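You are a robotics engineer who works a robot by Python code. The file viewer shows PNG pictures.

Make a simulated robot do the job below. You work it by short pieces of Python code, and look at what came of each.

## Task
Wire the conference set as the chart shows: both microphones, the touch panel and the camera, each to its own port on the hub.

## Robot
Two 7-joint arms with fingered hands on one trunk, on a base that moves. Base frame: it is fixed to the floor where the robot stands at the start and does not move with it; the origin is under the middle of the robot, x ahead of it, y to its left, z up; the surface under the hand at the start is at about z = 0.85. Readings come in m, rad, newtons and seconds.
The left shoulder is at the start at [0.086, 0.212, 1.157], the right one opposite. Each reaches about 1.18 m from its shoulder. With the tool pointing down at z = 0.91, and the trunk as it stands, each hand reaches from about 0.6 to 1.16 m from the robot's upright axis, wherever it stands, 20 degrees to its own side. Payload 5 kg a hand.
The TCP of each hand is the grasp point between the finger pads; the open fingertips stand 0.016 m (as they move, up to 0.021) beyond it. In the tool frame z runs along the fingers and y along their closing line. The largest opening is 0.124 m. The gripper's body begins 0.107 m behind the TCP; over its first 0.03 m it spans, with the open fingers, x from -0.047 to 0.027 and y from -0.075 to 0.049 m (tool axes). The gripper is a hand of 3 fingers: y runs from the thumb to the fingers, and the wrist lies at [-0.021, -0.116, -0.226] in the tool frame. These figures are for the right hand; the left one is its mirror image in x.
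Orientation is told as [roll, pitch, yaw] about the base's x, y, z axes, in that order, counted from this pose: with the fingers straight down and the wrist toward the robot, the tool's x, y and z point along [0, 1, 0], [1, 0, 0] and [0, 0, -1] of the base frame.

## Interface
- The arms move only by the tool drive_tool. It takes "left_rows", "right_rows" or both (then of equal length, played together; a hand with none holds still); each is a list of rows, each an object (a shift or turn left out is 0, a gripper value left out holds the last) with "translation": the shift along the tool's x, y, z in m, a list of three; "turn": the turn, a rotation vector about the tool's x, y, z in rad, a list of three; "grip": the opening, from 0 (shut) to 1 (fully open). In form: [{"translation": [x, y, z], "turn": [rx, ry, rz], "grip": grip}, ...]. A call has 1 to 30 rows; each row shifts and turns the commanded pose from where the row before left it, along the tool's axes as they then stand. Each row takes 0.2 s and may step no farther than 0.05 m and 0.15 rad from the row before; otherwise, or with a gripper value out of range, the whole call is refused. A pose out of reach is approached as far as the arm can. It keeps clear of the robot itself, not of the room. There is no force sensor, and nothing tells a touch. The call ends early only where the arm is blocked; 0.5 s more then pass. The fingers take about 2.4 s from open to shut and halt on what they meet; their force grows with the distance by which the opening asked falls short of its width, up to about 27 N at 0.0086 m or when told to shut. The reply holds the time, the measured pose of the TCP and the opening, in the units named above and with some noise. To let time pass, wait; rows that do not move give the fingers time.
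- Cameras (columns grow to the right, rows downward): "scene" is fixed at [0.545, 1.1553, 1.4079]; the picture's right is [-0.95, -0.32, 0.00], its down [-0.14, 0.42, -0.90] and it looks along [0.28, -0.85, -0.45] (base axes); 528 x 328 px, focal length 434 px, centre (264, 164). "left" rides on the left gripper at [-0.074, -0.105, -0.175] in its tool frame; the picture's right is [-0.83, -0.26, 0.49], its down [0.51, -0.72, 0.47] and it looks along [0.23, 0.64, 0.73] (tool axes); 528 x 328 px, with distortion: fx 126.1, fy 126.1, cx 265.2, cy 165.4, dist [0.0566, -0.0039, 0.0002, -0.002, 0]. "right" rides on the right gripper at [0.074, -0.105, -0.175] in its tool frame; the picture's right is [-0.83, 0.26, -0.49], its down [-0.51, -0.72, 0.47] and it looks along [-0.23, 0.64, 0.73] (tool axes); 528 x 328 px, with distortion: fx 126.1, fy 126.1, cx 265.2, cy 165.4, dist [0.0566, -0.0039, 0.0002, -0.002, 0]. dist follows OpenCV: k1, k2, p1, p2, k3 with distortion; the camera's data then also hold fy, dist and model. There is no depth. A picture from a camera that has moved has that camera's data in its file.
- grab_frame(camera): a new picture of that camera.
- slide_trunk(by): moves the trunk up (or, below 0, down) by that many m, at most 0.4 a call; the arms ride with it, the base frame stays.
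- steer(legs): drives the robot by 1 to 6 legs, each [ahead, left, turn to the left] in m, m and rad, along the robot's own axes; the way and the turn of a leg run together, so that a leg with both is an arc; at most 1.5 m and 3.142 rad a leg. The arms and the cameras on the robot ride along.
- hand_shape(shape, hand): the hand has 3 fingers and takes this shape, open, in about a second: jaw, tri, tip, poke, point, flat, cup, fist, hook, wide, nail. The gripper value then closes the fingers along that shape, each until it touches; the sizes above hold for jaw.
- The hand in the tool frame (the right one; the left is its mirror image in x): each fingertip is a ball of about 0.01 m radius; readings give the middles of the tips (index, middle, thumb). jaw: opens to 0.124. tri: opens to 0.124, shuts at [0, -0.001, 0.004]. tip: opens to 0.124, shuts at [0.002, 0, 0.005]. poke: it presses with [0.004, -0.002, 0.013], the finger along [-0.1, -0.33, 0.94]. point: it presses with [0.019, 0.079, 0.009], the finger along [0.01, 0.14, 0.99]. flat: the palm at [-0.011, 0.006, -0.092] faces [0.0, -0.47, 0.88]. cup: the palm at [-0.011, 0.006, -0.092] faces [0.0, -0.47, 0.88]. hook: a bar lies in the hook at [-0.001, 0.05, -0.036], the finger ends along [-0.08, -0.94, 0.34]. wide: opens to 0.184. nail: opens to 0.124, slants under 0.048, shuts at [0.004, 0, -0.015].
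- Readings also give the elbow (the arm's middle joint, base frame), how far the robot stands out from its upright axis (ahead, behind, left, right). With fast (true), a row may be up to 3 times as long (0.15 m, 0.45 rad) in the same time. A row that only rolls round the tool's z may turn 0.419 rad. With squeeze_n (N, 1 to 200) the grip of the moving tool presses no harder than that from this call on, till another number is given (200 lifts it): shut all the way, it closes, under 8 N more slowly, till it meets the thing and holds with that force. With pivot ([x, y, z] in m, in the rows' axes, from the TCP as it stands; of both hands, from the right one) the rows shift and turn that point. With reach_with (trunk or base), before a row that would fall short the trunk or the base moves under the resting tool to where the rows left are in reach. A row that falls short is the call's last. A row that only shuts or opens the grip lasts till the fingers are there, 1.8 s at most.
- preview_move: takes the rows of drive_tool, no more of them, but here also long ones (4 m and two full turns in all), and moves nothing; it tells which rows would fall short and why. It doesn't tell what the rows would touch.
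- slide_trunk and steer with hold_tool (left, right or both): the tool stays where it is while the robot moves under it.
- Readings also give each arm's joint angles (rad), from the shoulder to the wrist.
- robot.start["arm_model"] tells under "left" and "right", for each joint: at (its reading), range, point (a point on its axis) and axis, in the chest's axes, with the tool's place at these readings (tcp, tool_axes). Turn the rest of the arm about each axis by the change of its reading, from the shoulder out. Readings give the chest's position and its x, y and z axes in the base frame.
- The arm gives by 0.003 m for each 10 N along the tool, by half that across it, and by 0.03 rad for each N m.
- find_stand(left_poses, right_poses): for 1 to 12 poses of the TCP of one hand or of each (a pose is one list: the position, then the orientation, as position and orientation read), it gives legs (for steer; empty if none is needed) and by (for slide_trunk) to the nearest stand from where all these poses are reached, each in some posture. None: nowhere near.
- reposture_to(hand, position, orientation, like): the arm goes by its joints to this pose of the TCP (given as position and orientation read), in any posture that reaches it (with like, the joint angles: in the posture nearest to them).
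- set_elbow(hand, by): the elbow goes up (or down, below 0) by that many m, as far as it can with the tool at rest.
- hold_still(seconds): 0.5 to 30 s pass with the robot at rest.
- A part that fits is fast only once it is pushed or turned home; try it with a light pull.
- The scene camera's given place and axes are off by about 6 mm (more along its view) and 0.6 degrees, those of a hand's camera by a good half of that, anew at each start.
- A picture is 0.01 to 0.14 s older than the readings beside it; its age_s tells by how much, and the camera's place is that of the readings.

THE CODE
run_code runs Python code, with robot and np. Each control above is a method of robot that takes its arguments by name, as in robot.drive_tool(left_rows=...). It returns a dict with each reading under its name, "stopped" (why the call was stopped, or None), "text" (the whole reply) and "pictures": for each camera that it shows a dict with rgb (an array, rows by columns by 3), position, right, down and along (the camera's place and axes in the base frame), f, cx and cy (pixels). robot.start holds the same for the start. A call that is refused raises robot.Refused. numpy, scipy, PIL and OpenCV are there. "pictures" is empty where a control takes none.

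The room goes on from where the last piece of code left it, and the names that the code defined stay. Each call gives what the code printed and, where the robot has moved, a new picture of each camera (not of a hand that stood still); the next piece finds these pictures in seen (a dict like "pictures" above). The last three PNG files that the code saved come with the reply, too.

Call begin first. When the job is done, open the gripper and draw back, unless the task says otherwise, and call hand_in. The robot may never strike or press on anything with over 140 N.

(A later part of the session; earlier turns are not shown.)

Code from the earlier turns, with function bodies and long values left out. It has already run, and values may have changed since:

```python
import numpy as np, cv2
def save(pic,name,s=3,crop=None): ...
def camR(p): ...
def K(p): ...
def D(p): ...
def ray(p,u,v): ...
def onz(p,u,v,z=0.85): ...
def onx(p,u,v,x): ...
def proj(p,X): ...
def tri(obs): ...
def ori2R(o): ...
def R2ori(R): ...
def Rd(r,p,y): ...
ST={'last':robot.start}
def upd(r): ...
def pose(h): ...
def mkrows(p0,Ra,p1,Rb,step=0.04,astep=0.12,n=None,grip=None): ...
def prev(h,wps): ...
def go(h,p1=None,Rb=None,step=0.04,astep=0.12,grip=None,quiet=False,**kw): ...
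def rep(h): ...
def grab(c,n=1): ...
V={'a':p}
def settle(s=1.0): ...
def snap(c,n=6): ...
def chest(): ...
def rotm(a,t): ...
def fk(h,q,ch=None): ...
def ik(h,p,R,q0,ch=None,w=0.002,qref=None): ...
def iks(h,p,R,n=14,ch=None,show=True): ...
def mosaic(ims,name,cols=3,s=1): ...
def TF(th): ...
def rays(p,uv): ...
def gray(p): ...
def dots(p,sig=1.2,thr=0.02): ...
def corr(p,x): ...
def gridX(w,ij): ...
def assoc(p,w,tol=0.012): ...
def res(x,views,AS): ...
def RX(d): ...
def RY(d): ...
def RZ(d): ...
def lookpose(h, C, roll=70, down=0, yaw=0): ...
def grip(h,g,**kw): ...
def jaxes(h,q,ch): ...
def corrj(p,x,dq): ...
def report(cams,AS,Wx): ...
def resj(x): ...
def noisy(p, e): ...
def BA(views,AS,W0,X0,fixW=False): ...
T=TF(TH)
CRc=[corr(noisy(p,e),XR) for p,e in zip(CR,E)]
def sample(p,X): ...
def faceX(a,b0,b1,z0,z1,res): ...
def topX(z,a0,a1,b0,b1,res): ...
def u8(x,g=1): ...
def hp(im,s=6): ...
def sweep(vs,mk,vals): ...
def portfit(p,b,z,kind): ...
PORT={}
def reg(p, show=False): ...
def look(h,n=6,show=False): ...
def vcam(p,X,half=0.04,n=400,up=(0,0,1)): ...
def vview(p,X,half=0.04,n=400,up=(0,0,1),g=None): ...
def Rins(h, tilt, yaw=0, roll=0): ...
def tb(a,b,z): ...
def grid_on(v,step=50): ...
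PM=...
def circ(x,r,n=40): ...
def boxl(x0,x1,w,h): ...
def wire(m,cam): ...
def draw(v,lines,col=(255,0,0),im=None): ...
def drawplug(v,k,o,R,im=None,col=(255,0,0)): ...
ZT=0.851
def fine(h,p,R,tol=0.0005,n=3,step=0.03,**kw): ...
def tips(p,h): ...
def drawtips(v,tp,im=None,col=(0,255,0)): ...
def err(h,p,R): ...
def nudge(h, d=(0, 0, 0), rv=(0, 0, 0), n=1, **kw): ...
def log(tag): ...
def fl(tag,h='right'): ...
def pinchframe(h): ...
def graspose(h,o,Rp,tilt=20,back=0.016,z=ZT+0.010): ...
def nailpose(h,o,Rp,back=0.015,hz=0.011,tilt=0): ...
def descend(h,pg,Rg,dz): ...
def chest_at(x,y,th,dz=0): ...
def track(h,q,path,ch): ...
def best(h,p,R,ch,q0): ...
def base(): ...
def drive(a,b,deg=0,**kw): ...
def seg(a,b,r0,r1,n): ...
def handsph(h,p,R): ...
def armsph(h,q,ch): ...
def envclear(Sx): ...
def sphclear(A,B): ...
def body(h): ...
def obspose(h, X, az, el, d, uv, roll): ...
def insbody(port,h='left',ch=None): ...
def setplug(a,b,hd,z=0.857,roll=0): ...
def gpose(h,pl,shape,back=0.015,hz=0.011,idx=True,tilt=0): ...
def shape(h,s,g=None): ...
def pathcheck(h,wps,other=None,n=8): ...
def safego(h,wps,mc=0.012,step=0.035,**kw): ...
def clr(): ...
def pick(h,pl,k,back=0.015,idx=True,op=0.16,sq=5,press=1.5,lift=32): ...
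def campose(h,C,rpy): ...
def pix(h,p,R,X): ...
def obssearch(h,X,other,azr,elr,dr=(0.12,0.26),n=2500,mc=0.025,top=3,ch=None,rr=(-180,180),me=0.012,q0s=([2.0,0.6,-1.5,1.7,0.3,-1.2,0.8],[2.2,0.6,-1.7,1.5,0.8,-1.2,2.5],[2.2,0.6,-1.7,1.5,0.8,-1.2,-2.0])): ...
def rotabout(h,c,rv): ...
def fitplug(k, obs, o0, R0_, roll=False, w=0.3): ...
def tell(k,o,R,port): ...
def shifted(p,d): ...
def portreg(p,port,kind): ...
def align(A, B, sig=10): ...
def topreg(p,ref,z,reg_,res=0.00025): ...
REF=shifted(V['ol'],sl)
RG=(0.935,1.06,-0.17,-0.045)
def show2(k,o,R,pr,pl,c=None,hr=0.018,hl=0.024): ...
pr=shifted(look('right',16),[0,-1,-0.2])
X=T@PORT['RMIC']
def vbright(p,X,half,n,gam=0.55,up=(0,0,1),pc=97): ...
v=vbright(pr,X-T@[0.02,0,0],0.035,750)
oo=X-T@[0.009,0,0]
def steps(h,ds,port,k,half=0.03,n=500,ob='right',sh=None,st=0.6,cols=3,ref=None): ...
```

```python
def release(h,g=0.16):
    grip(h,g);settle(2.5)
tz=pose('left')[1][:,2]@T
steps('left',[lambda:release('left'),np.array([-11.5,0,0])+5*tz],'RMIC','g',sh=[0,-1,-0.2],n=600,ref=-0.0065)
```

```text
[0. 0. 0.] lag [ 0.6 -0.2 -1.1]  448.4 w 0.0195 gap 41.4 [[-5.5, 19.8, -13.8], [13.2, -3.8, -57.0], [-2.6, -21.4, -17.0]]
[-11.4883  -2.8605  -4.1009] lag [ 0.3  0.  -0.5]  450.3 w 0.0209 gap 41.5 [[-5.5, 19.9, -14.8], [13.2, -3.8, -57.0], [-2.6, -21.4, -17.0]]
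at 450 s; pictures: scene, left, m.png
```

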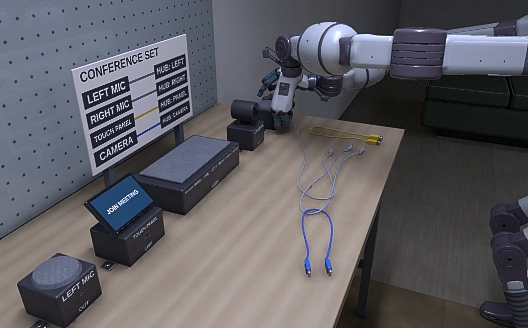

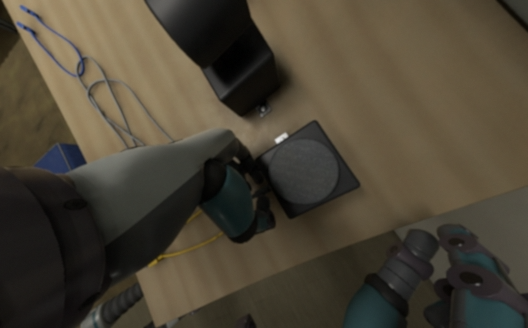

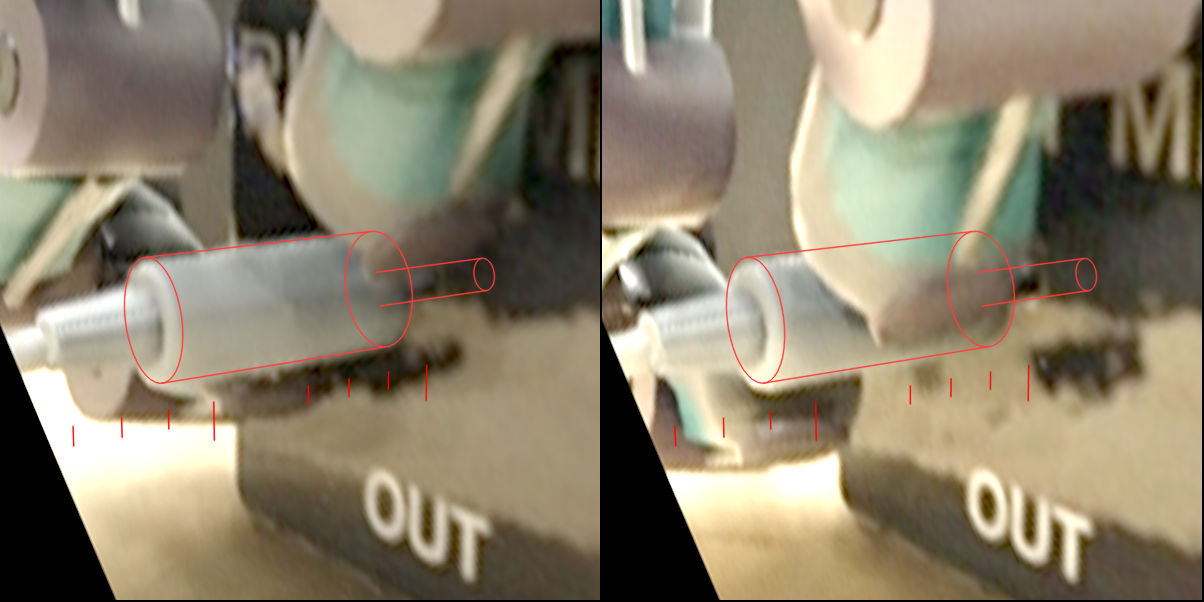

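```python
def shut(h,n):
    grip(h,0,squeeze_n=n);settle(0.8)
steps('left',[lambda:shut('left',20),[3,0,0],[3,0,0],[2,0,0],[2,0,0],[1.5,0,0]],'RMIC','g',sh=[0,-1,-0.2],n=450,ref=0.0)
```

```text
[0. 0. 0.] lag [ 0.2  0.3 -0.3]  453.1 w 0.0044 gap 25.5 [[-6.1, 10.7, -13.7], [11.5, -3.0, -71.1], [-2.9, -14.4, -17.0]]
[3. 0. 0.] lag [-1.9  0.3  0.5]  454.2 w 0.0044 gap 25.5 [[-6.1, 10.7, -13.7], [11.5, -3.0, -71.1], [-2.9, -14.4, -17.0]]
[6. 0. 0.] lag [-3.3  0.9 -0.8]  455.3 w 0.0043 gap 25.4 [[-6.1, 10.7, -13.7], [11.5, -3.0, -71.1], [-1.1, -13.8, -18.1]]
[8. 0. 0.] lag [-4.6  0.6 -0.1]  456.4 w 0.0043 gap 26.3 [[-7.3, 11.0, -14.0], [12.4, -2.8, -71.0], [-0.2, -14.1, -17.5]]
[10.  0.  0.] lag [-3.   0.6  1.8]  457.4 w 0.0046 gap 24.2 [[-7.6, 9.9, -14.9], [12.4, -2.8, -71.0], [-2.0, -13.5, -17.9]]
[11.5  0.   0. ] lag [-2.5  2.1  1.5]  458.6 w 0.0036 gap 25.2 [[-5.9, 10.8, -13.4], [12.4, -2.8, -71.0], [0.4, -13.4, -16.8]]
at 459 s; pictures: scene, left, m.png
```

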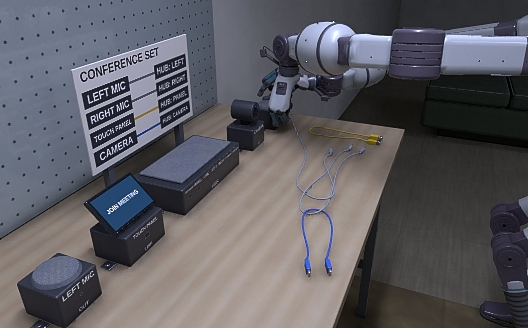

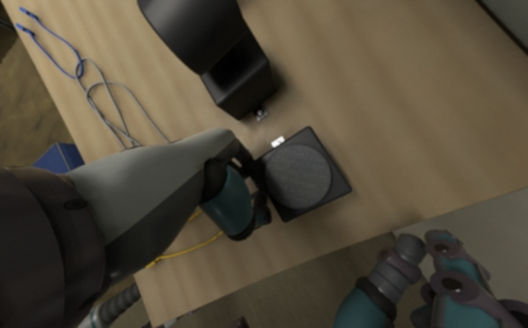

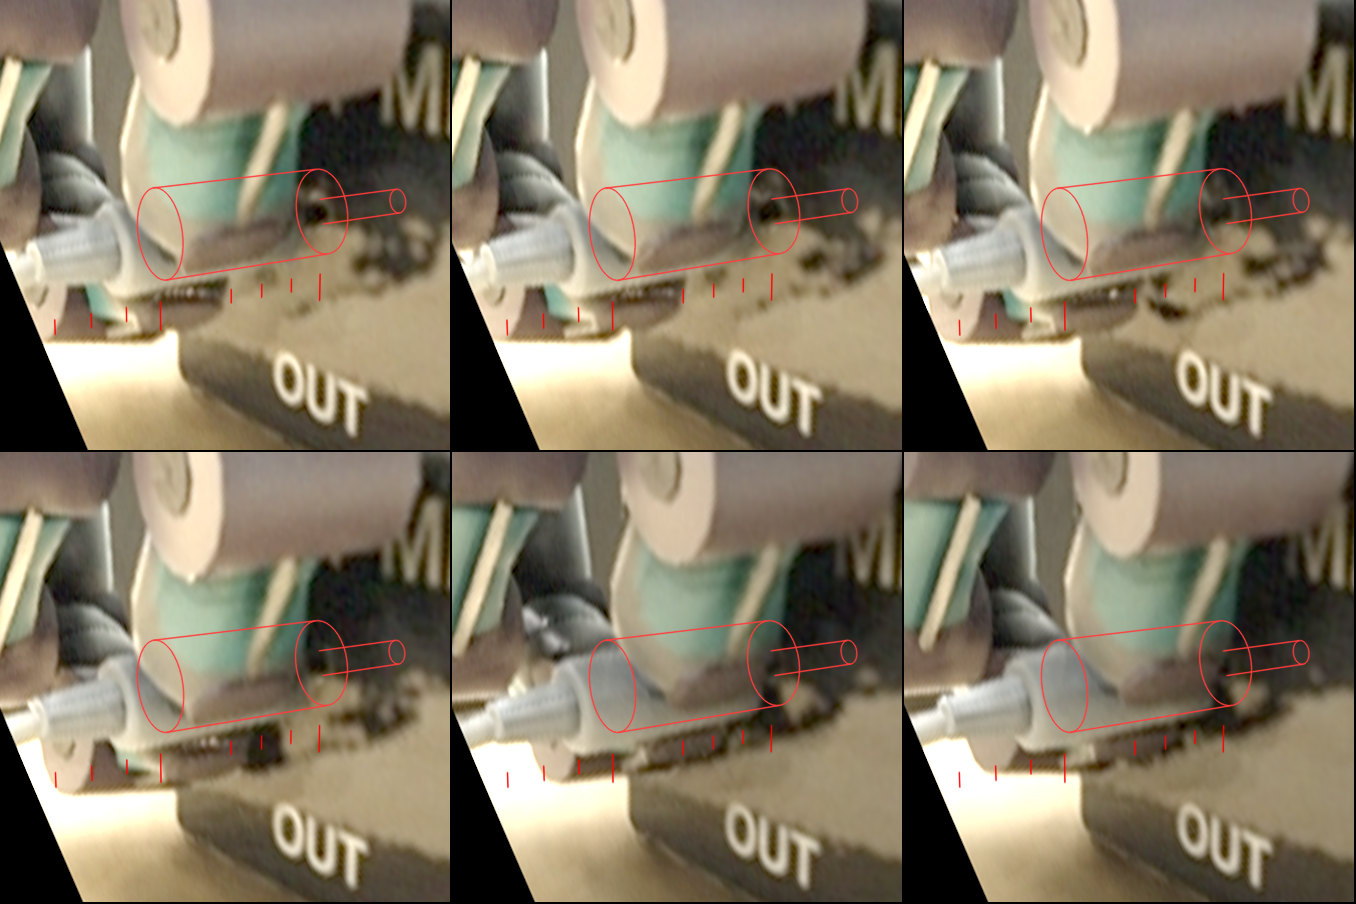

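```python
release('left');nudge('left',[-13,0,0],n=3);settle(1);fl('o','left')
pr=shifted(look('right',12),[0,-1,-0.2]);pl0=look('left',8);pl=topreg(pl0,REF,0.921,RG)
tp=tips(pl0,'left');print('tips reading rel port',((tp@T-PORT['RMIC'])*1000).round(1))
v=vbright(pr,X-T@[0.016,0,0],0.035,700);v2=vbright(pl,X-T@[0.022,0,0],0.035,700,up=T[:,0])
mosaic([grid_on(drawtips(v,tp,drawplug(v,'g',X+T@[-0.0055,0,0],T))),drawtips(v2,tp+pl['position']-pl0['position'],drawplug(v2,'g',X+T@[-0.0055,0,0],T))],'m.png',2)
```

```text
o 464.7 w 0.0199 gap 41.4 [[-5.0, 19.9, -14.7], [12.0, -3.3, -56.5], [-2.1, -21.4, -16.3]]
topreg 0.57 [-2.92  1.56  0.  ]
tips reading rel port [[-20.5  17.7 -10.7]
 [-37.9  22.6  36.7]
 [-23.7 -15.3  14.2]]
at 465 s; pictures: scene, left, m.png
```

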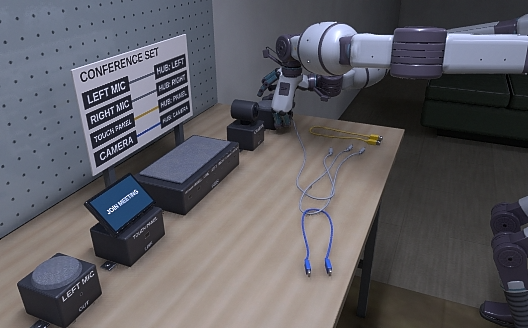

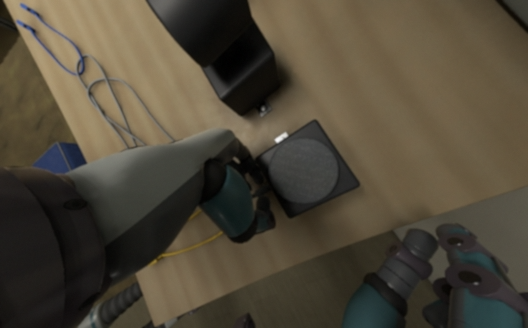

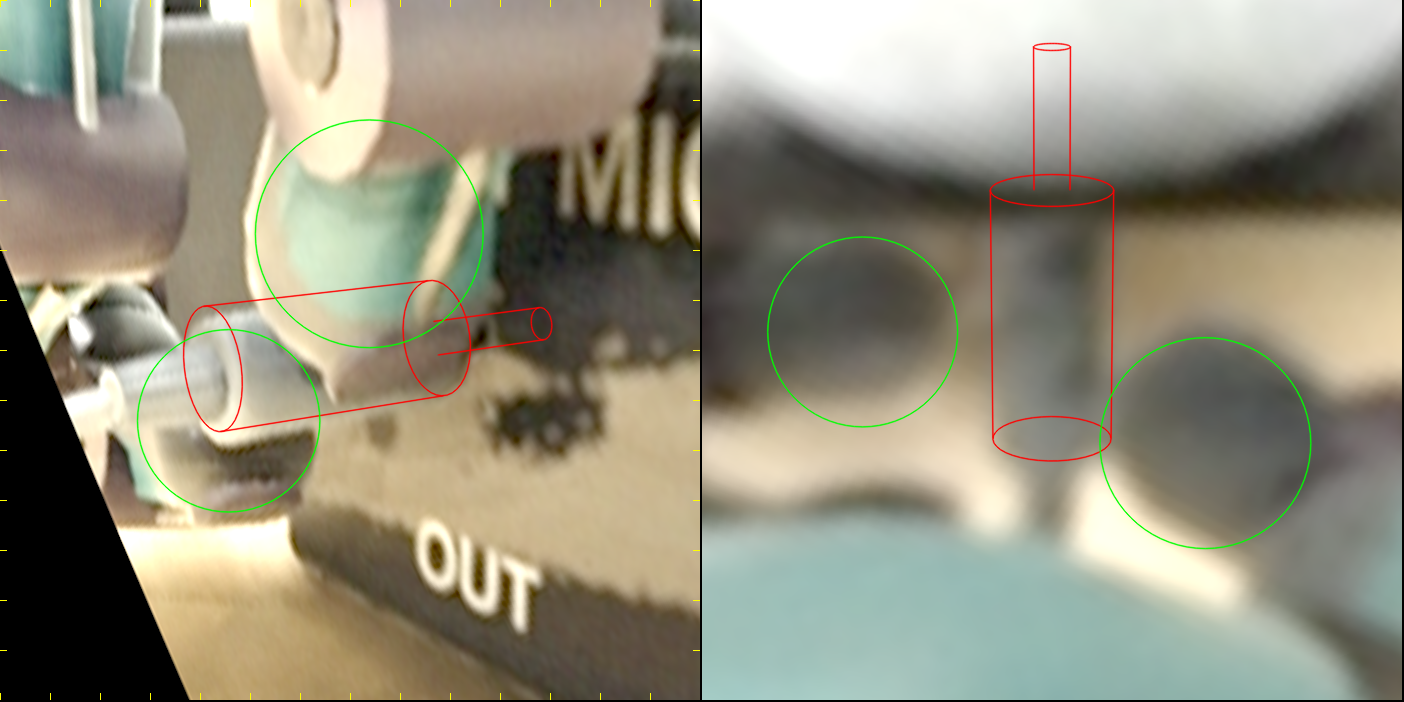

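```python
steps('left',[[-1,-2.8,-1.3],lambda:shut('left',20)],'RMIC','g',sh=[0,-1,-0.2],n=600,ref=-0.0055)
pl0=look('left',8);print('tips reading rel port',((tips(pl0,'left')@T-PORT['RMIC'])*1000).round(1))
```

```text
[-1.  -2.8 -1.3] lag [-0.1 -0.2 -0.3]  465.7 w 0.0199 gap 41.4 [[-5.0, 19.9, -14.7], [12.0, -3.3, -56.5], [-2.1, -21.4, -16.3]]
[-1.  -2.8 -1.3] lag [-0.4 -0.  -0.8]  468.2 w 0.0069 gap 27.0 [[-8.1, 12.5, -15.1], [10.9, -1.7, -71.2], [-2.4, -13.7, -18.0]]
tips reading rel port [[-18.7   9.   -8.2]
 [-37.9  29.5  45.8]
 [-24.6 -10.8   9.1]]
at 468 s; pictures: scene, left, m.png
```

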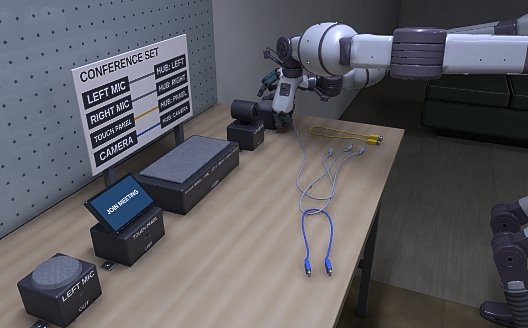

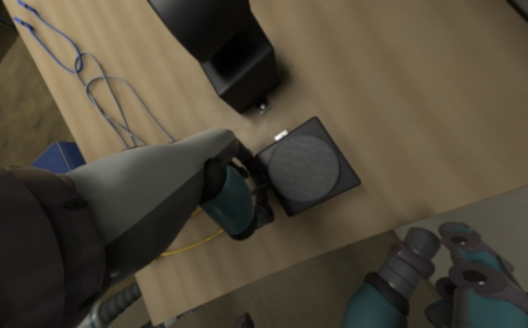

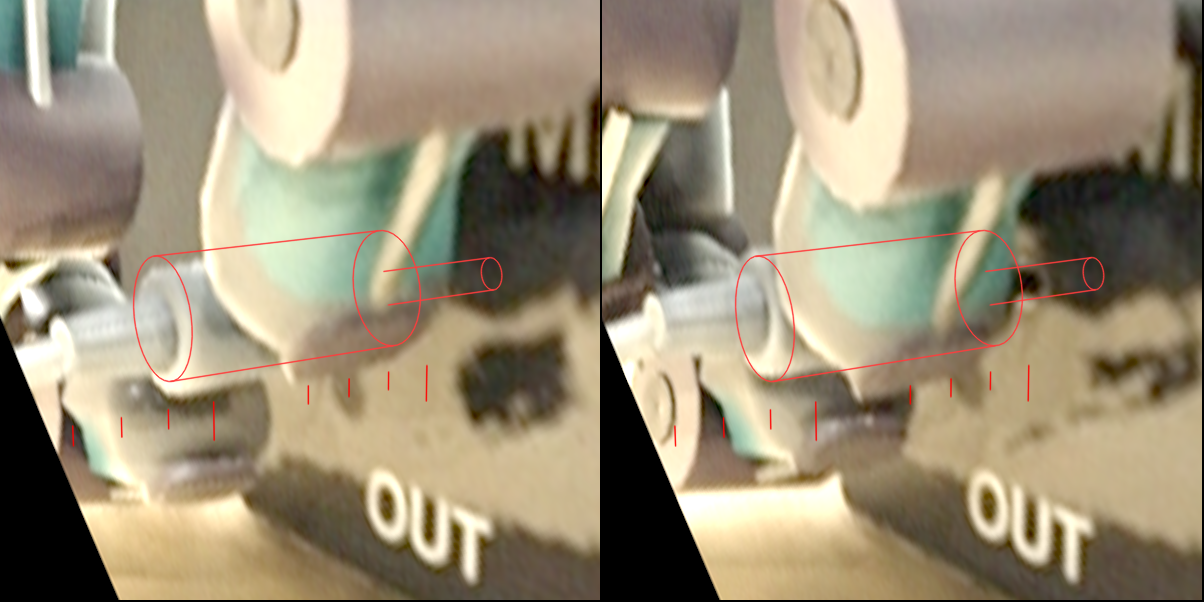

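```python
steps('left',[[3,0,0],[3,0,0],[2,0,0]],'RMIC','g',sh=[0,-1,-0.2],n=500,ref=0.0)
```

```text
[3. 0. 0.] lag [-1.5  0.8 -0.8]  469.3 w 0.0065 gap 27.0 [[-8.1, 12.5, -15.1], [10.9, -1.7, -71.2], [-2.4, -13.7, -18.0]]
[6. 0. 0.] lag [-1.6 -0.2 -0.4]  470.3 w 0.0064 gap 27.7 [[-8.1, 12.5, -15.1], [10.9, -1.7, -71.2], [-1.3, -14.2, -18.1]]
[8. 0. 0.] lag [-3.7  0.5 -0.3]  471.4 w 0.0063 gap 26.8 [[-8.1, 12.5, -15.1], [10.9, -1.7, -71.2], [-2.5, -13.6, -17.9]]
at 471 s; pictures: scene, left, m.png
```

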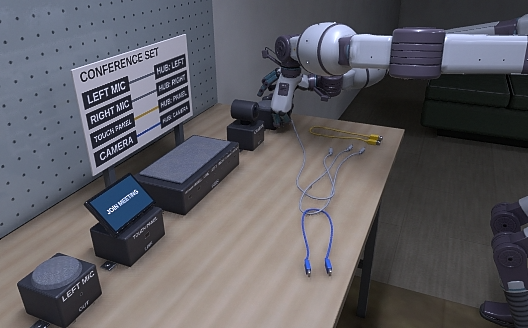

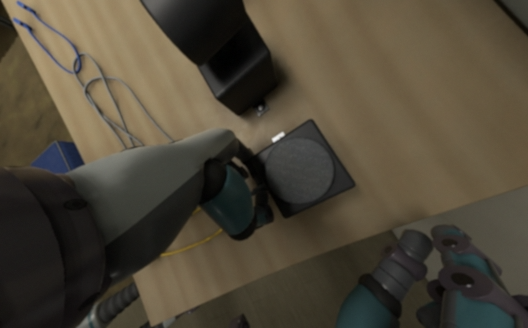

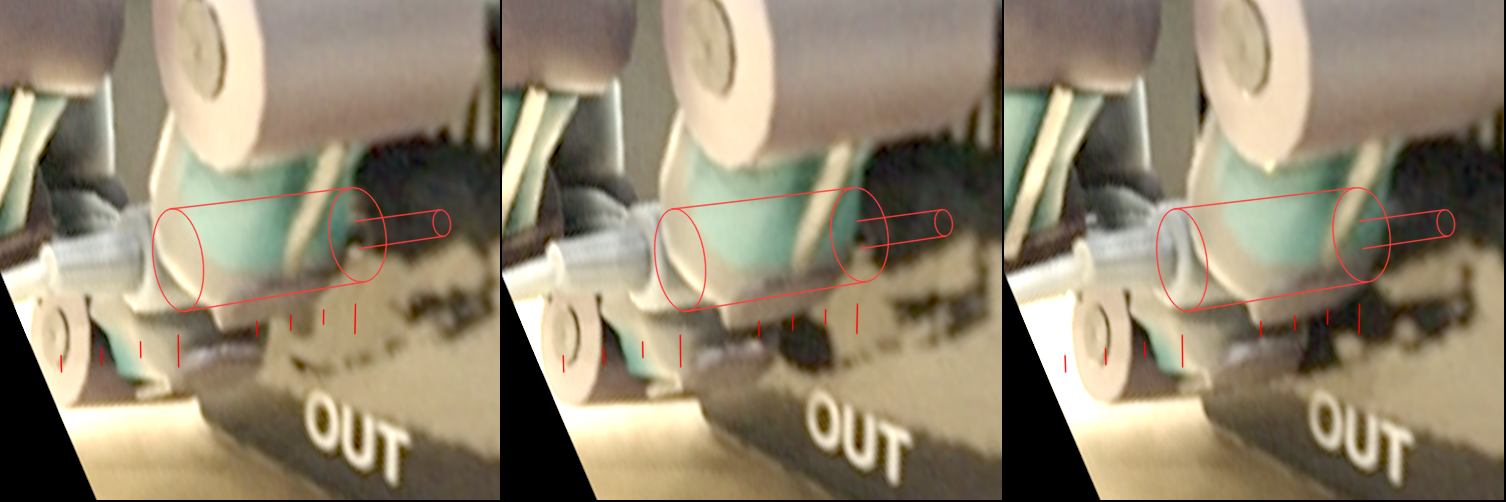

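```python
steps('left',[[2,0,0],[2,0,0],[-6,0,0]],'RMIC','g',sh=[0,-1,-0.2],n=500,ref=0.0)
```

```text
[2. 0. 0.] lag [ 0.7 -0.1  0.1]  472.5 w 0.0058 gap 25.8 [[-8.1, 12.5, -15.1], [10.9, -1.7, -71.2], [-2.8, -12.7, -17.2]]
[4. 0. 0.] lag [1.  0.  0.5]  473.6 w 0.0057 gap 25.8 [[-8.1, 12.5, -15.1], [10.9, -1.7, -71.2], [-2.8, -12.7, -17.2]]
[-2.  0.  0.] lag [ 4.  -0.3  0.4]  474.9 w 0.0058 gap 26.5 [[-8.1, 12.5, -15.1], [10.9, -1.7, -71.2], [-4.2, -13.7, -16.2]]
at 475 s; pictures: scene, m.png
```

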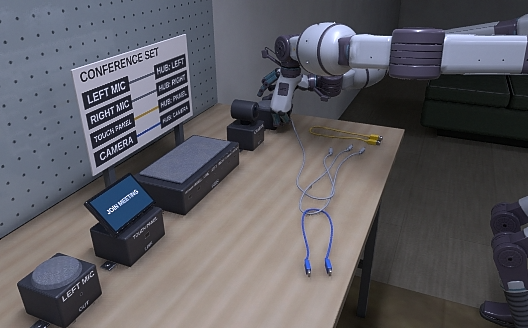

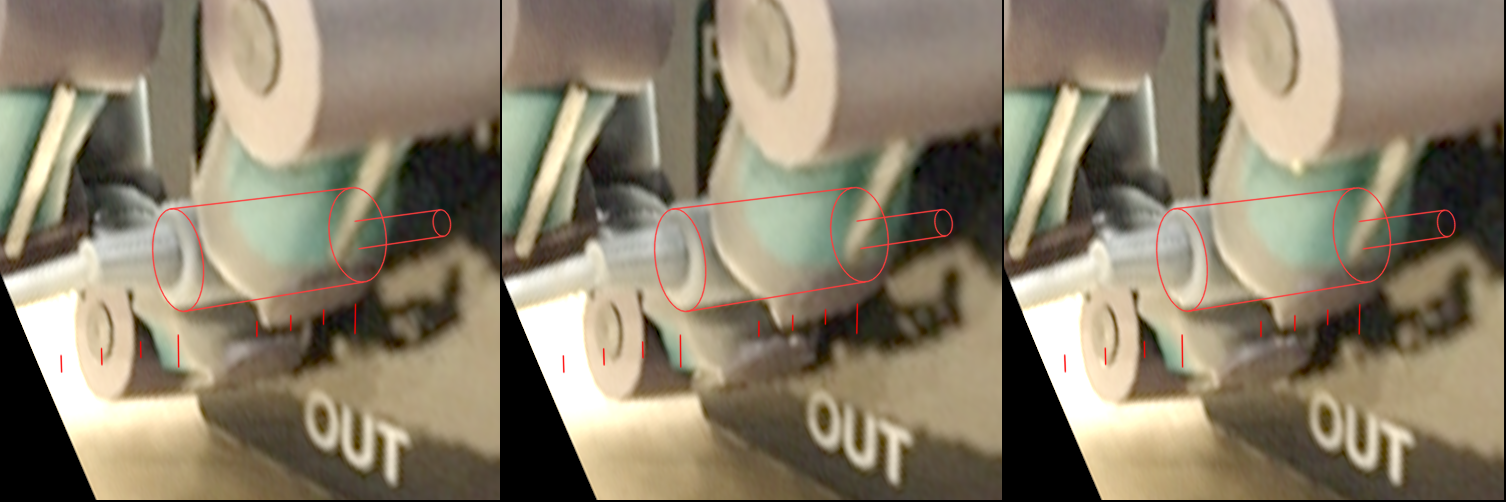

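```python
tz=pose('left')[1][:,2]@T
steps('left',[[-2,0,0],[2,0,0],lambda:release('left',0.2),np.array([-3,0,0])-25*tz],'RMIC','g',sh=[0,-1,-0.2],n=390,ref=0.0,cols=4)
```

```text
[-2.  0.  0.] lag [ 1.9 -0.6  0.5]  476.0 w 0.0058 gap 26.4 [[-8.5, 12.0, -14.7], [10.9, -1.7, -71.2], [-5.2, -14.1, -17.1]]
[0. 0. 0.] lag [-1.  -0.3  1.5]  477.6 w 0.0057 gap 25.8 [[-7.0, 11.5, -14.2], [10.9, -1.7, -71.2], [-5.2, -14.1, -17.1]]
[0. 0. 0.] lag [-1.1 -0.3  2. ]  482.6 w 0.0261 gap 46.8 [[-5.4, 22.6, -15.2], [12.5, -4.7, -56.4], [-2.9, -24.1, -15.6]]
[-3.1657 14.302  20.5043] lag [-0.7  0.7  1.5]  485.6 w 0.0261 gap 46.8 [[-5.4, 22.6, -15.2], [12.5, -4.7, -56.4], [-2.9, -24.1, -15.6]]
at 486 s; pictures: scene, left, m.png
```

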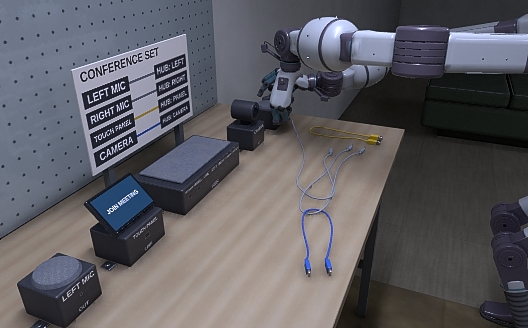

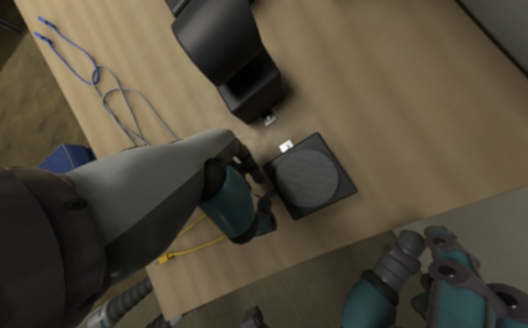

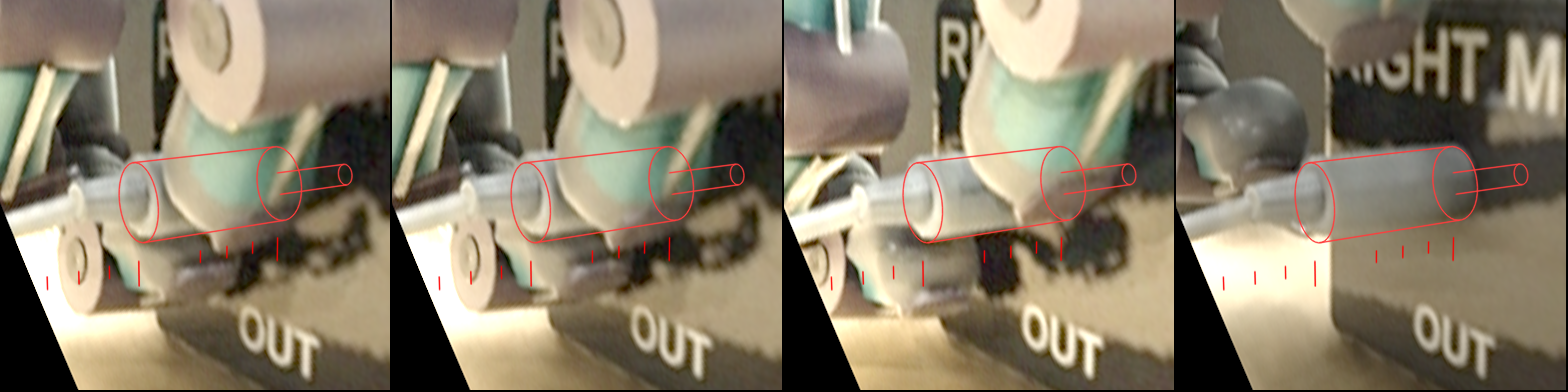

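```python
go('left',pose('left')[0]+T@[-0.05,0.02,0.07],None,step=0.025,quiet=True)
go('left',tb(0.80,0.15,1.12),T@Rd(0,-10,20),quiet=True)
safego('right',[(tb(0.92,-0.38,0.98),T@Rd(-5,-50,20)),(tb(0.75,-0.45,1.12),T@Rd(-10,-20,10))])
go('left',tb(0.72,0.10,1.16),T@Rd(0,-20,0),quiet=True)
drive(0.03,0.30)
clr()
safego('right',[lookpose('right',[0.60,0.20,1.14],65,42)])
p=look('right',show=True);V['ov']=p
mosaic([u8(sample(p,topX(0.855,0.54,0.96,-0.15,0.65,0.0005)),1.5)],'m.png',1)
```

```text
path hand/arm/other/err [[0.039, 0.099, 0.392, 0.0], [0.189, 0.254, 0.364, 0.0]]
right [ 0.7104 -0.513   1.1219] [-10.1 -19.8   5.4] w 0.0045 elb [ 0.3558 -0.9214  1.2676] q [2.452, 0.874, -1.62, 2.222, 0.867, -1.388, 1.213]
base [ 0.0326  0.2803 -0.7361] [0.124, 0.2719, 1.1688]
clear env L 0.278/0.365 R 0.207/0.346  LR 0.352
path hand/arm/other/err [[0.142, 0.295, 0.357, 0.0]]
right [0.8019 0.0824 1.0483] [-42.7   8.9  42.5] w 0.0045 elb [ 0.4507 -0.2678  1.2837] q [2.501, 0.737, -1.806, 2.065, 0.979, -1.272, 0.316]
right dots 158 [-0.38 -0.27 -0.08] [ 0.01 -0.14  0.  ]
at 507 s; pictures: scene, right, left, m.png
```

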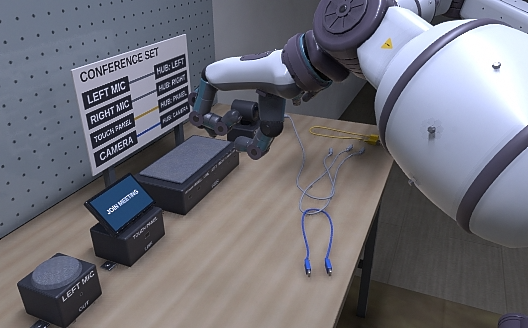

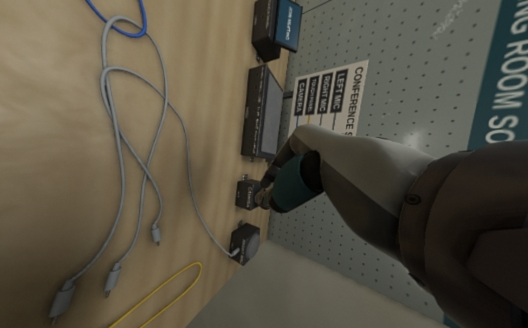

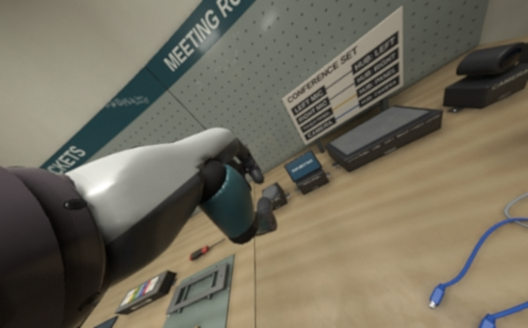

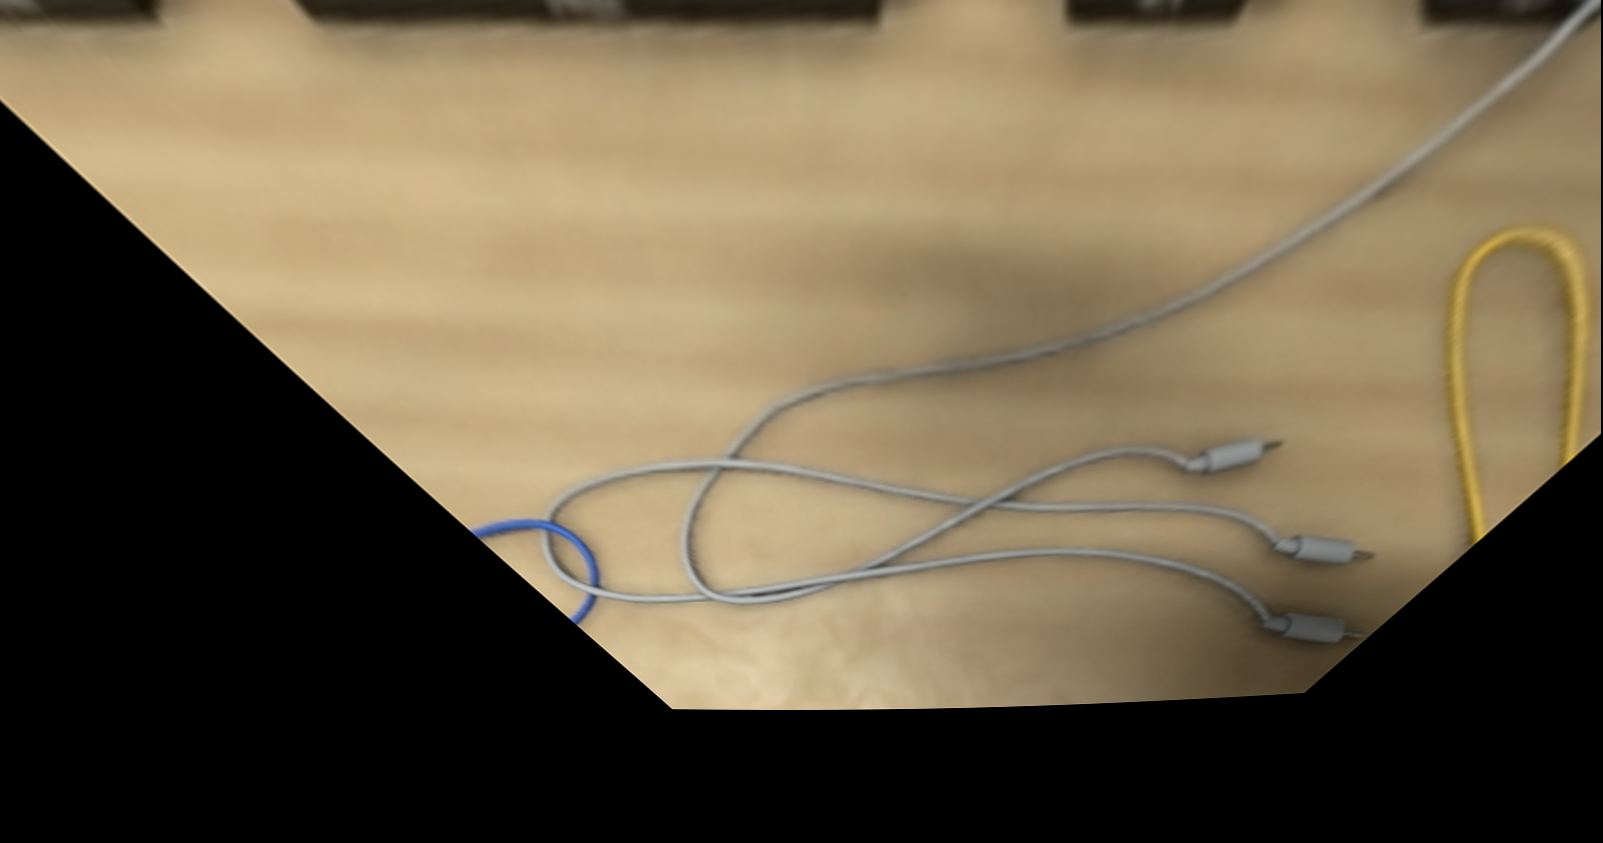

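```python
go('left',tb(0.62,0.72,1.17),T@Rd(0,-20,0),quiet=True)
drive(-0.02,0.66)
ps=[]
for C,ro,dn,yw in [([0.53,0.56,0.98],70,30,0),([0.55,0.62,1.0],55,38,-25)]:
    if safego('right',[lookpose('right',C,ro,dn,yw)]): ps.append(look('right',show=True))
clr()
B1=setplug(0.619,0.5765,117,z=0.859,roll=90);B2=setplug(0.5905,0.557,117,z=0.859,roll=90)
ims=[]
for p in ps:
    for pl in (B1,B2):
        v=vview(p,pl[0]-0.007*pl[1][:,0],0.028,390);ims.append(grid_on(drawplug(v,'b',*pl)))
mosaic(ims,'m.png',4)
```

```text
base [-0.0256  0.6611  0.4098] [0.0982, 0.6565, 1.1709]
path hand/arm/other/err [[0.062, 0.161, 0.422, 0.0]]
right [0.7759 0.4519 0.9327] [-54.5   3.8  44. ] w 0.0045 elb [0.4323 0.1029 1.2091] q [2.307, 0.784, -1.941, 2.176, 0.438, -1.274, 0.497]
right dots 113 [ 0.12 -0.05 -0.58] [ 0.04 -0.04  0.04]
path hand/arm/other/err [[0.043, 0.162, 0.438, 0.0]]
right [0.7378 0.4255 0.9131] [-40.3   0.5  11.2] w 0.0045 elb [0.4535 0.1229 1.1863] q [2.243, 0.728, -1.82, 2.122, 0.668, -1.651, 0.92]
right dots 87 [ 0.17 -0.23 -0.73] [0.03 0.03 0.04]
clear env L 0.298/0.434 R 0.042/0.168  LR 0.437
at 519 s; pictures: scene, right, left, m.png
```

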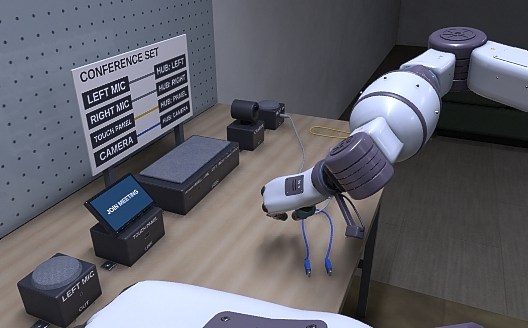

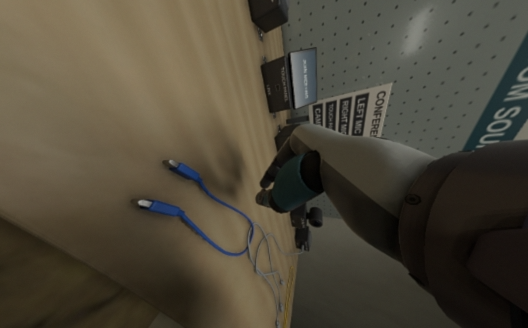

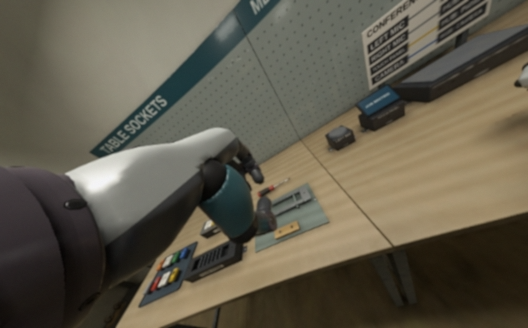

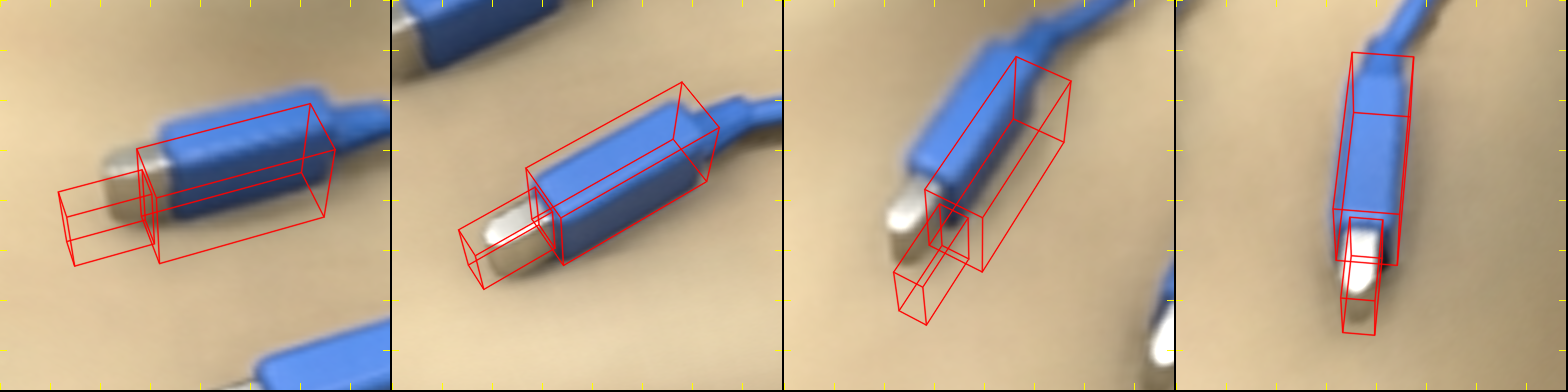

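```python
from scipy.optimize import minimize
def hullmask(v,P3,ss=1):
    uv=proj(v,P3).astype(np.float32);h=cv2.convexHull(uv)[:,0];m=np.zeros((v['n'],v['n']),np.uint8)
    cv2.fillConvexPoly(m,np.round(h*16).astype(np.int32),255,cv2.LINE_AA,4);return m.astype(np.float32)/255
def boxp(x0,x1,w,h): return np.array([[x,y*w/2,z*h/2] for x in (x0,x1) for y in (1,-1) for z in (1,-1)])
def colormask(v,k):
    im=v['rgbf'].clip(1);s=im.sum(2)+15
    f=(im[...,2]-im[...,0])/s if k=='b' else (im[...,0]+im[...,1]-2*im[...,2])/s
    lo,hi=(-0.1,0.25) if k=='b' else (0.33,0.68)
    return ((f-lo)/(hi-lo)).clip(0,1)
def silfit(k,views,pl,dims=False,z=None,roll=90,freez=False):
    m=dict(PM[k]);o0=pl[0]@T;d=pl[1][:,0]@T;hd=np.degrees(np.arctan2(d[1],d[0]))
    vs=[vview(p,pl[0]-0.009*pl[1][:,0],0.028,200) for p in views];ms=[colormask(v,k) for v in vs]
    def mk(x):
        mm=dict(m)
        if dims: mm.update(L=m['L']+x[3]/1000,w=m['w']+x[4]/1000,h=m['h']+x[5]/1000)
        zz=ZT+(mm['w'] if roll==90 else mm['h'])/2
        return setplug(o0[0]+x[0]/1000,o0[1]+x[1]/1000,hd+x[2]*2,zz,roll),mm
    def f(x):
        (o,R),mm=mk(x);out=[]
        for v,ma in zip(vs,ms):
            b=np.maximum(hullmask(v,boxp(-mm['L'],0,mm['w'],mm['h'])@R.T+o),hullmask(v,np.r_[circ(-mm['L'],0.0035,12),circ(-mm['L']-0.009,0.0026,12)]@R.T+o))
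            if (R.T@(v['position']-o))[0]>0: b=b*(1-hullmask(v,boxp(0,mm['l'],mm['wp'],mm['hp'])@R.T+o))
            out.append((cv2.GaussianBlur(b,(0,0),2.5)-ma).ravel())
        return np.concatenate(out)
    x=np.zeros(6 if dims else 3)
    for it in range(25):
        r=f(x);J=np.stack([(f(x+e*0.3)-f(x-e*0.3))/0.6 for e in np.eye(len(x))],1);dx=-np.linalg.lstsq(J,r,rcond=None)[0];x+=dx
        if abs(dx).max()<0.02: break
    (o,R),mm=mk(x);d=R[:,0]@T;print(k,(o@T).round(4),'hd %.1f'%np.degrees(np.arctan2(d[1],d[0])),'dims',np.round([mm['L'],mm['w'],mm['h']],4),'rms %.3f'%r.std());return (o,R)
PM['b'].update(l=0.010)
B1=silfit('b',ps,setplug(0.626,0.573,117,0.859,90),dims=True);B2=silfit('b',ps,B2,dims=True)
Y1=silfit('y',[CRc[22],CRc[23]],setplug(0.615,-0.120,180,0.859,90),dims=True);Y2=silfit('y',[CRc[22],CRc[23]],setplug(0.615,-0.078,180,0.859,90),dims=True)
```

```text
b [0.6274 0.5759 0.8569] hd 115.3 dims [0.0276 0.0117 0.0083] rms 0.161
b [0.5911 0.5576 0.8566] hd 115.8 dims [0.0281 0.0113 0.0084] rms 0.180
y [ 0.6181 -0.1189  0.8565] hd 178.8 dims [0.0268 0.011  0.0117] rms 0.105
y [ 0.6201 -0.0788  0.8554] hd 178.7 dims [0.0243 0.0087 0.0123] rms 0.114
at 519 s; pictures: none, as the robot has not moved
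```

```python
PM['b'].update(L=0.026,w=0.015,h=0.008)
B1=setplug(0.627,0.5752,115.5,0.8575,90);B2=setplug(0.591,0.5568,115.8,0.8575,90)
ims=[];ms=[]
for p,pl,k in [(ps[0],B1,'b'),(ps[0],B2,'b'),(ps[1],B1,'b'),(ps[1],B2,'b')]:
    v=vview(p,pl[0]-0.007*pl[1][:,0],0.024,390);ims.append(grid_on(drawplug(v,k,*pl)));ms.append(u8(np.dstack([colormask(v,k)]*3)*255))
mosaic(ims+ms,'m.png',4)
```

```text
at 519 s; pictures: m.png
```

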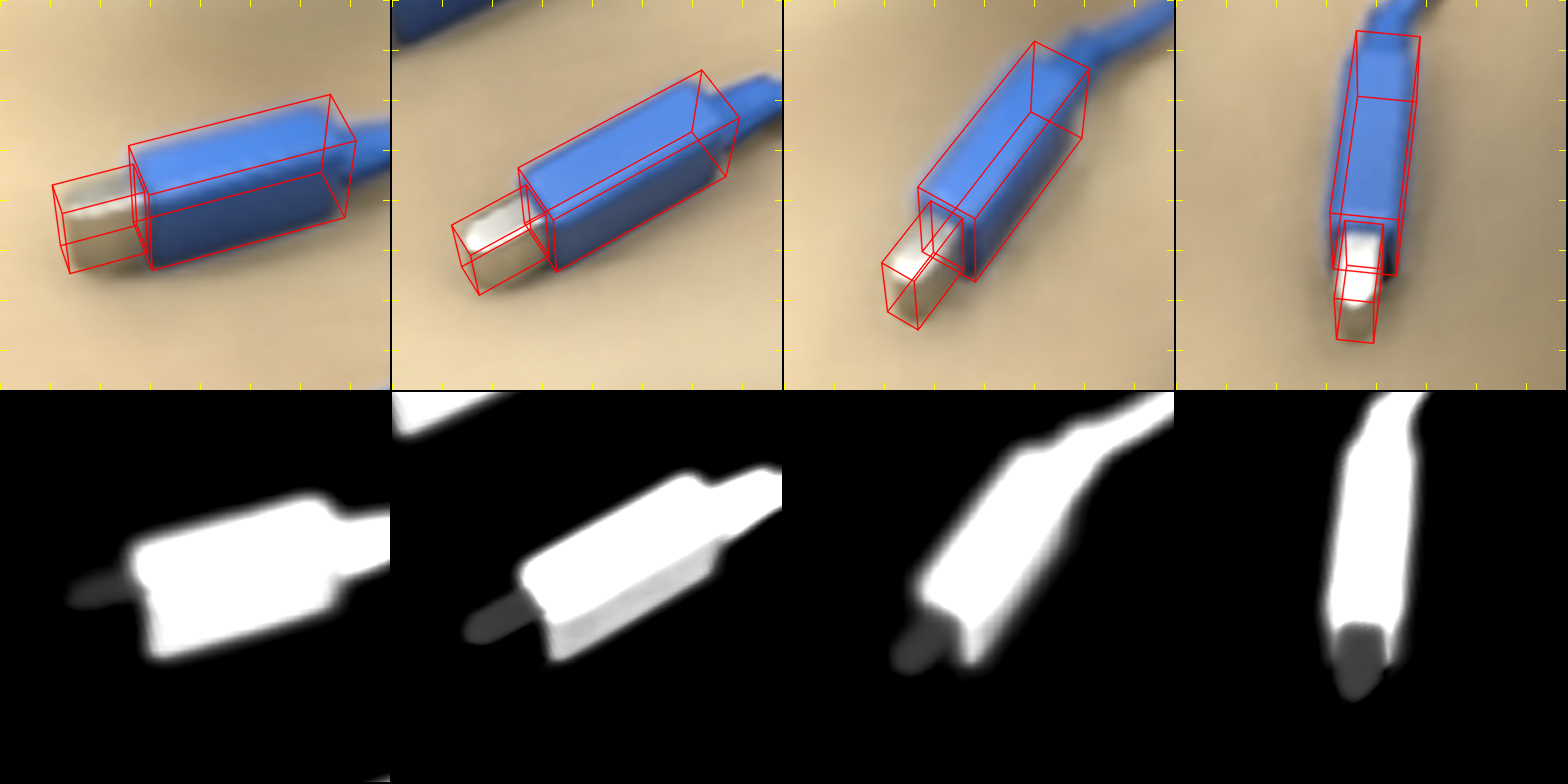

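```python
PM['b'].update(L=0.0245,w=0.0148,h=0.008,l=0.0097)
def thumbpose(h,pl,k,hz=0.0135,gap=0.003,idx=True,fing=2):
    o,Rp=pl;_,R=gpose(h,pl,'tip',idx=idx);d=Rp[:,0];y=R[:,1].copy();y-=d*(y@d);y[2]=0;y/=np.linalg.norm(y)
    if fing==0: y=-y
    c=o-d*(PM[k]['L']/2)-y*(PM[k]['h']/2+0.010+gap);c[2]=ZT+hz
    return c-R@np.array(ST['last'][h+'_fingertips'][fing]),R,y
go('right',pose('right')[0]+[-0.02,0.03,0.07],None,quiet=True);shape('right','tip',0.42)
pg,Rg,y=thumbpose('right',B1,'b');print(np.degrees(R2ori(Rg)),y@T)
safego('right',[(pg+[0,0,0.09],Rg),(pg+[0,0,0.035],Rg)],mc=0.0)
descend('right',pg,Rg,15);descend('right',pg,Rg,0)
p=look('right');c=B1[0]-0.008*B1[1][:,0];v=vview(p,c,0.04,450);im1=drawtips(v,tips(p,'right'),drawplug(v,'b',*B1))
yy=y@T
nudge('right',yy*9+[0,0,2],n=4);nudge('right',yy*9+[0,0,1.5],n=4);settle(0.8)
p=look('right');im2=vview(p,c,0.04,450)
nudge('right',yy*(-4)+[0,0,30],n=3);settle(0.8)
p=look('right');im3=vview(p,c,0.04,450)
mosaic([im1,im2,im3],'m.png',3)
```

```text
tip 522.6 w 0.0528 gap 71.0 [[-0.2, 35.7, 5.6], [-12.4, -5.3, -57.8], [0.5, -35.3, 4.1]]
[ 0.1873 -2.6962 16.7613] [0.9026 0.4305 0.    ]
path hand/arm/other/err [[0.09, 0.239, 0.39, 0.0], [0.035, 0.184, 0.426, 0.0]]
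right [0.6944 0.5152 0.9038] [ 0.3 -2.6 16.7] w 0.0528 elb [0.3845 0.0619 1.1355] q [2.053, 0.923, -1.566, 2.194, 0.915, -1.143, 1.04]
descend 15 [ 0.8 -2.1 14. ] [ 0.07  0.09 -0.03]
descend 0 [-0.2  0.   0.3] [ 0.07  0.09 -0.03]
at 535 s; pictures: scene, right, m.png
```

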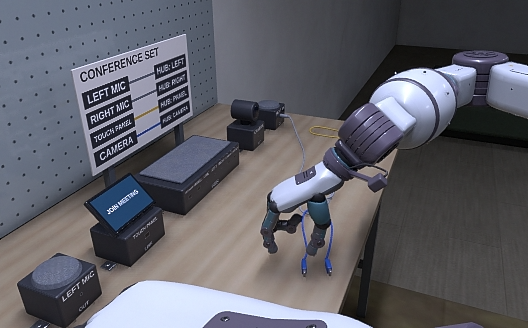

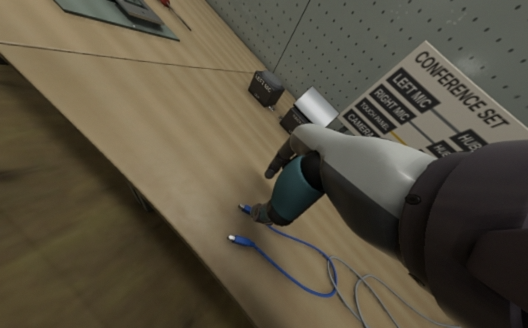

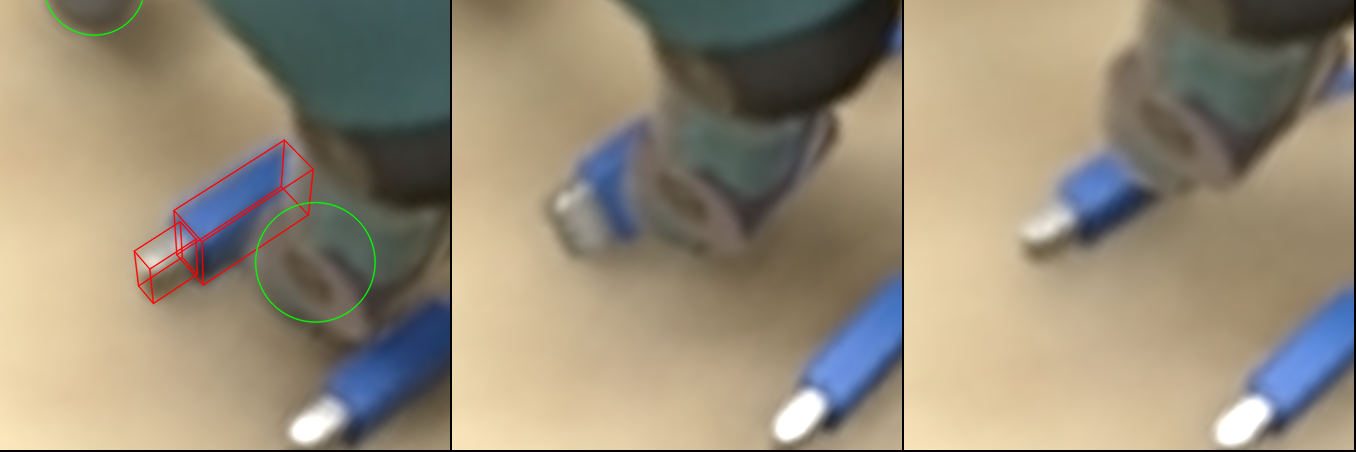

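```python
nudge('right',yy*25+[0,-15,15],n=3);settle(0.8);p=look('right')
B1=silfit('b',[p],(B1[0]+y*0.009,B1[1]));v=vview(p,B1[0],0.04,390);im0=drawplug(v,'b',*B1)
def topple(h,pl,k,idx=True,fing=2,path=((3,0),(8,6),(8,2),(6,0))):
    pg,Rg,y=thumbpose(h,pl,k,hz=0.0125,idx=idx,fing=fing);yy=y@T
    go(h,pg+[0,0,0.03],Rg,step=0.02,quiet=True);settle(0.8)
    descend(h,pg,Rg,14);descend(h,pg,Rg,0);c=pl[0]-0.008*pl[1][:,0]+0.008*y;ims=[]
    for i,(l,u) in enumerate(path):
        nudge(h,yy*l+[0,0,u],n=3)
        if i in (1,len(path)-1): settle(0.5);ims.append(vview(look(h),c,0.04,390))
    nudge(h,yy*8+[0,0,30],n=3);nudge(h,yy*25+[0,0,10],n=2);settle(0.8);p=look(h);ims.append(vview(p,c,0.04,390));V['t']=p
    return ims
mosaic([im0]+topple('right',B1,'b'),'m.png',4)
```

```text
b [0.6357 0.5773 0.8584] hd 108.7 dims [0.0245 0.0148 0.008 ] rms 0.097
descend 14 [ 2.3  1.1 14.2] [-0.09  0.04  0.32]
descend 0 [-2.   0.3  2.8] [-0.17 -0.1  -0.15]
at 549 s; pictures: scene, right, m.png
```

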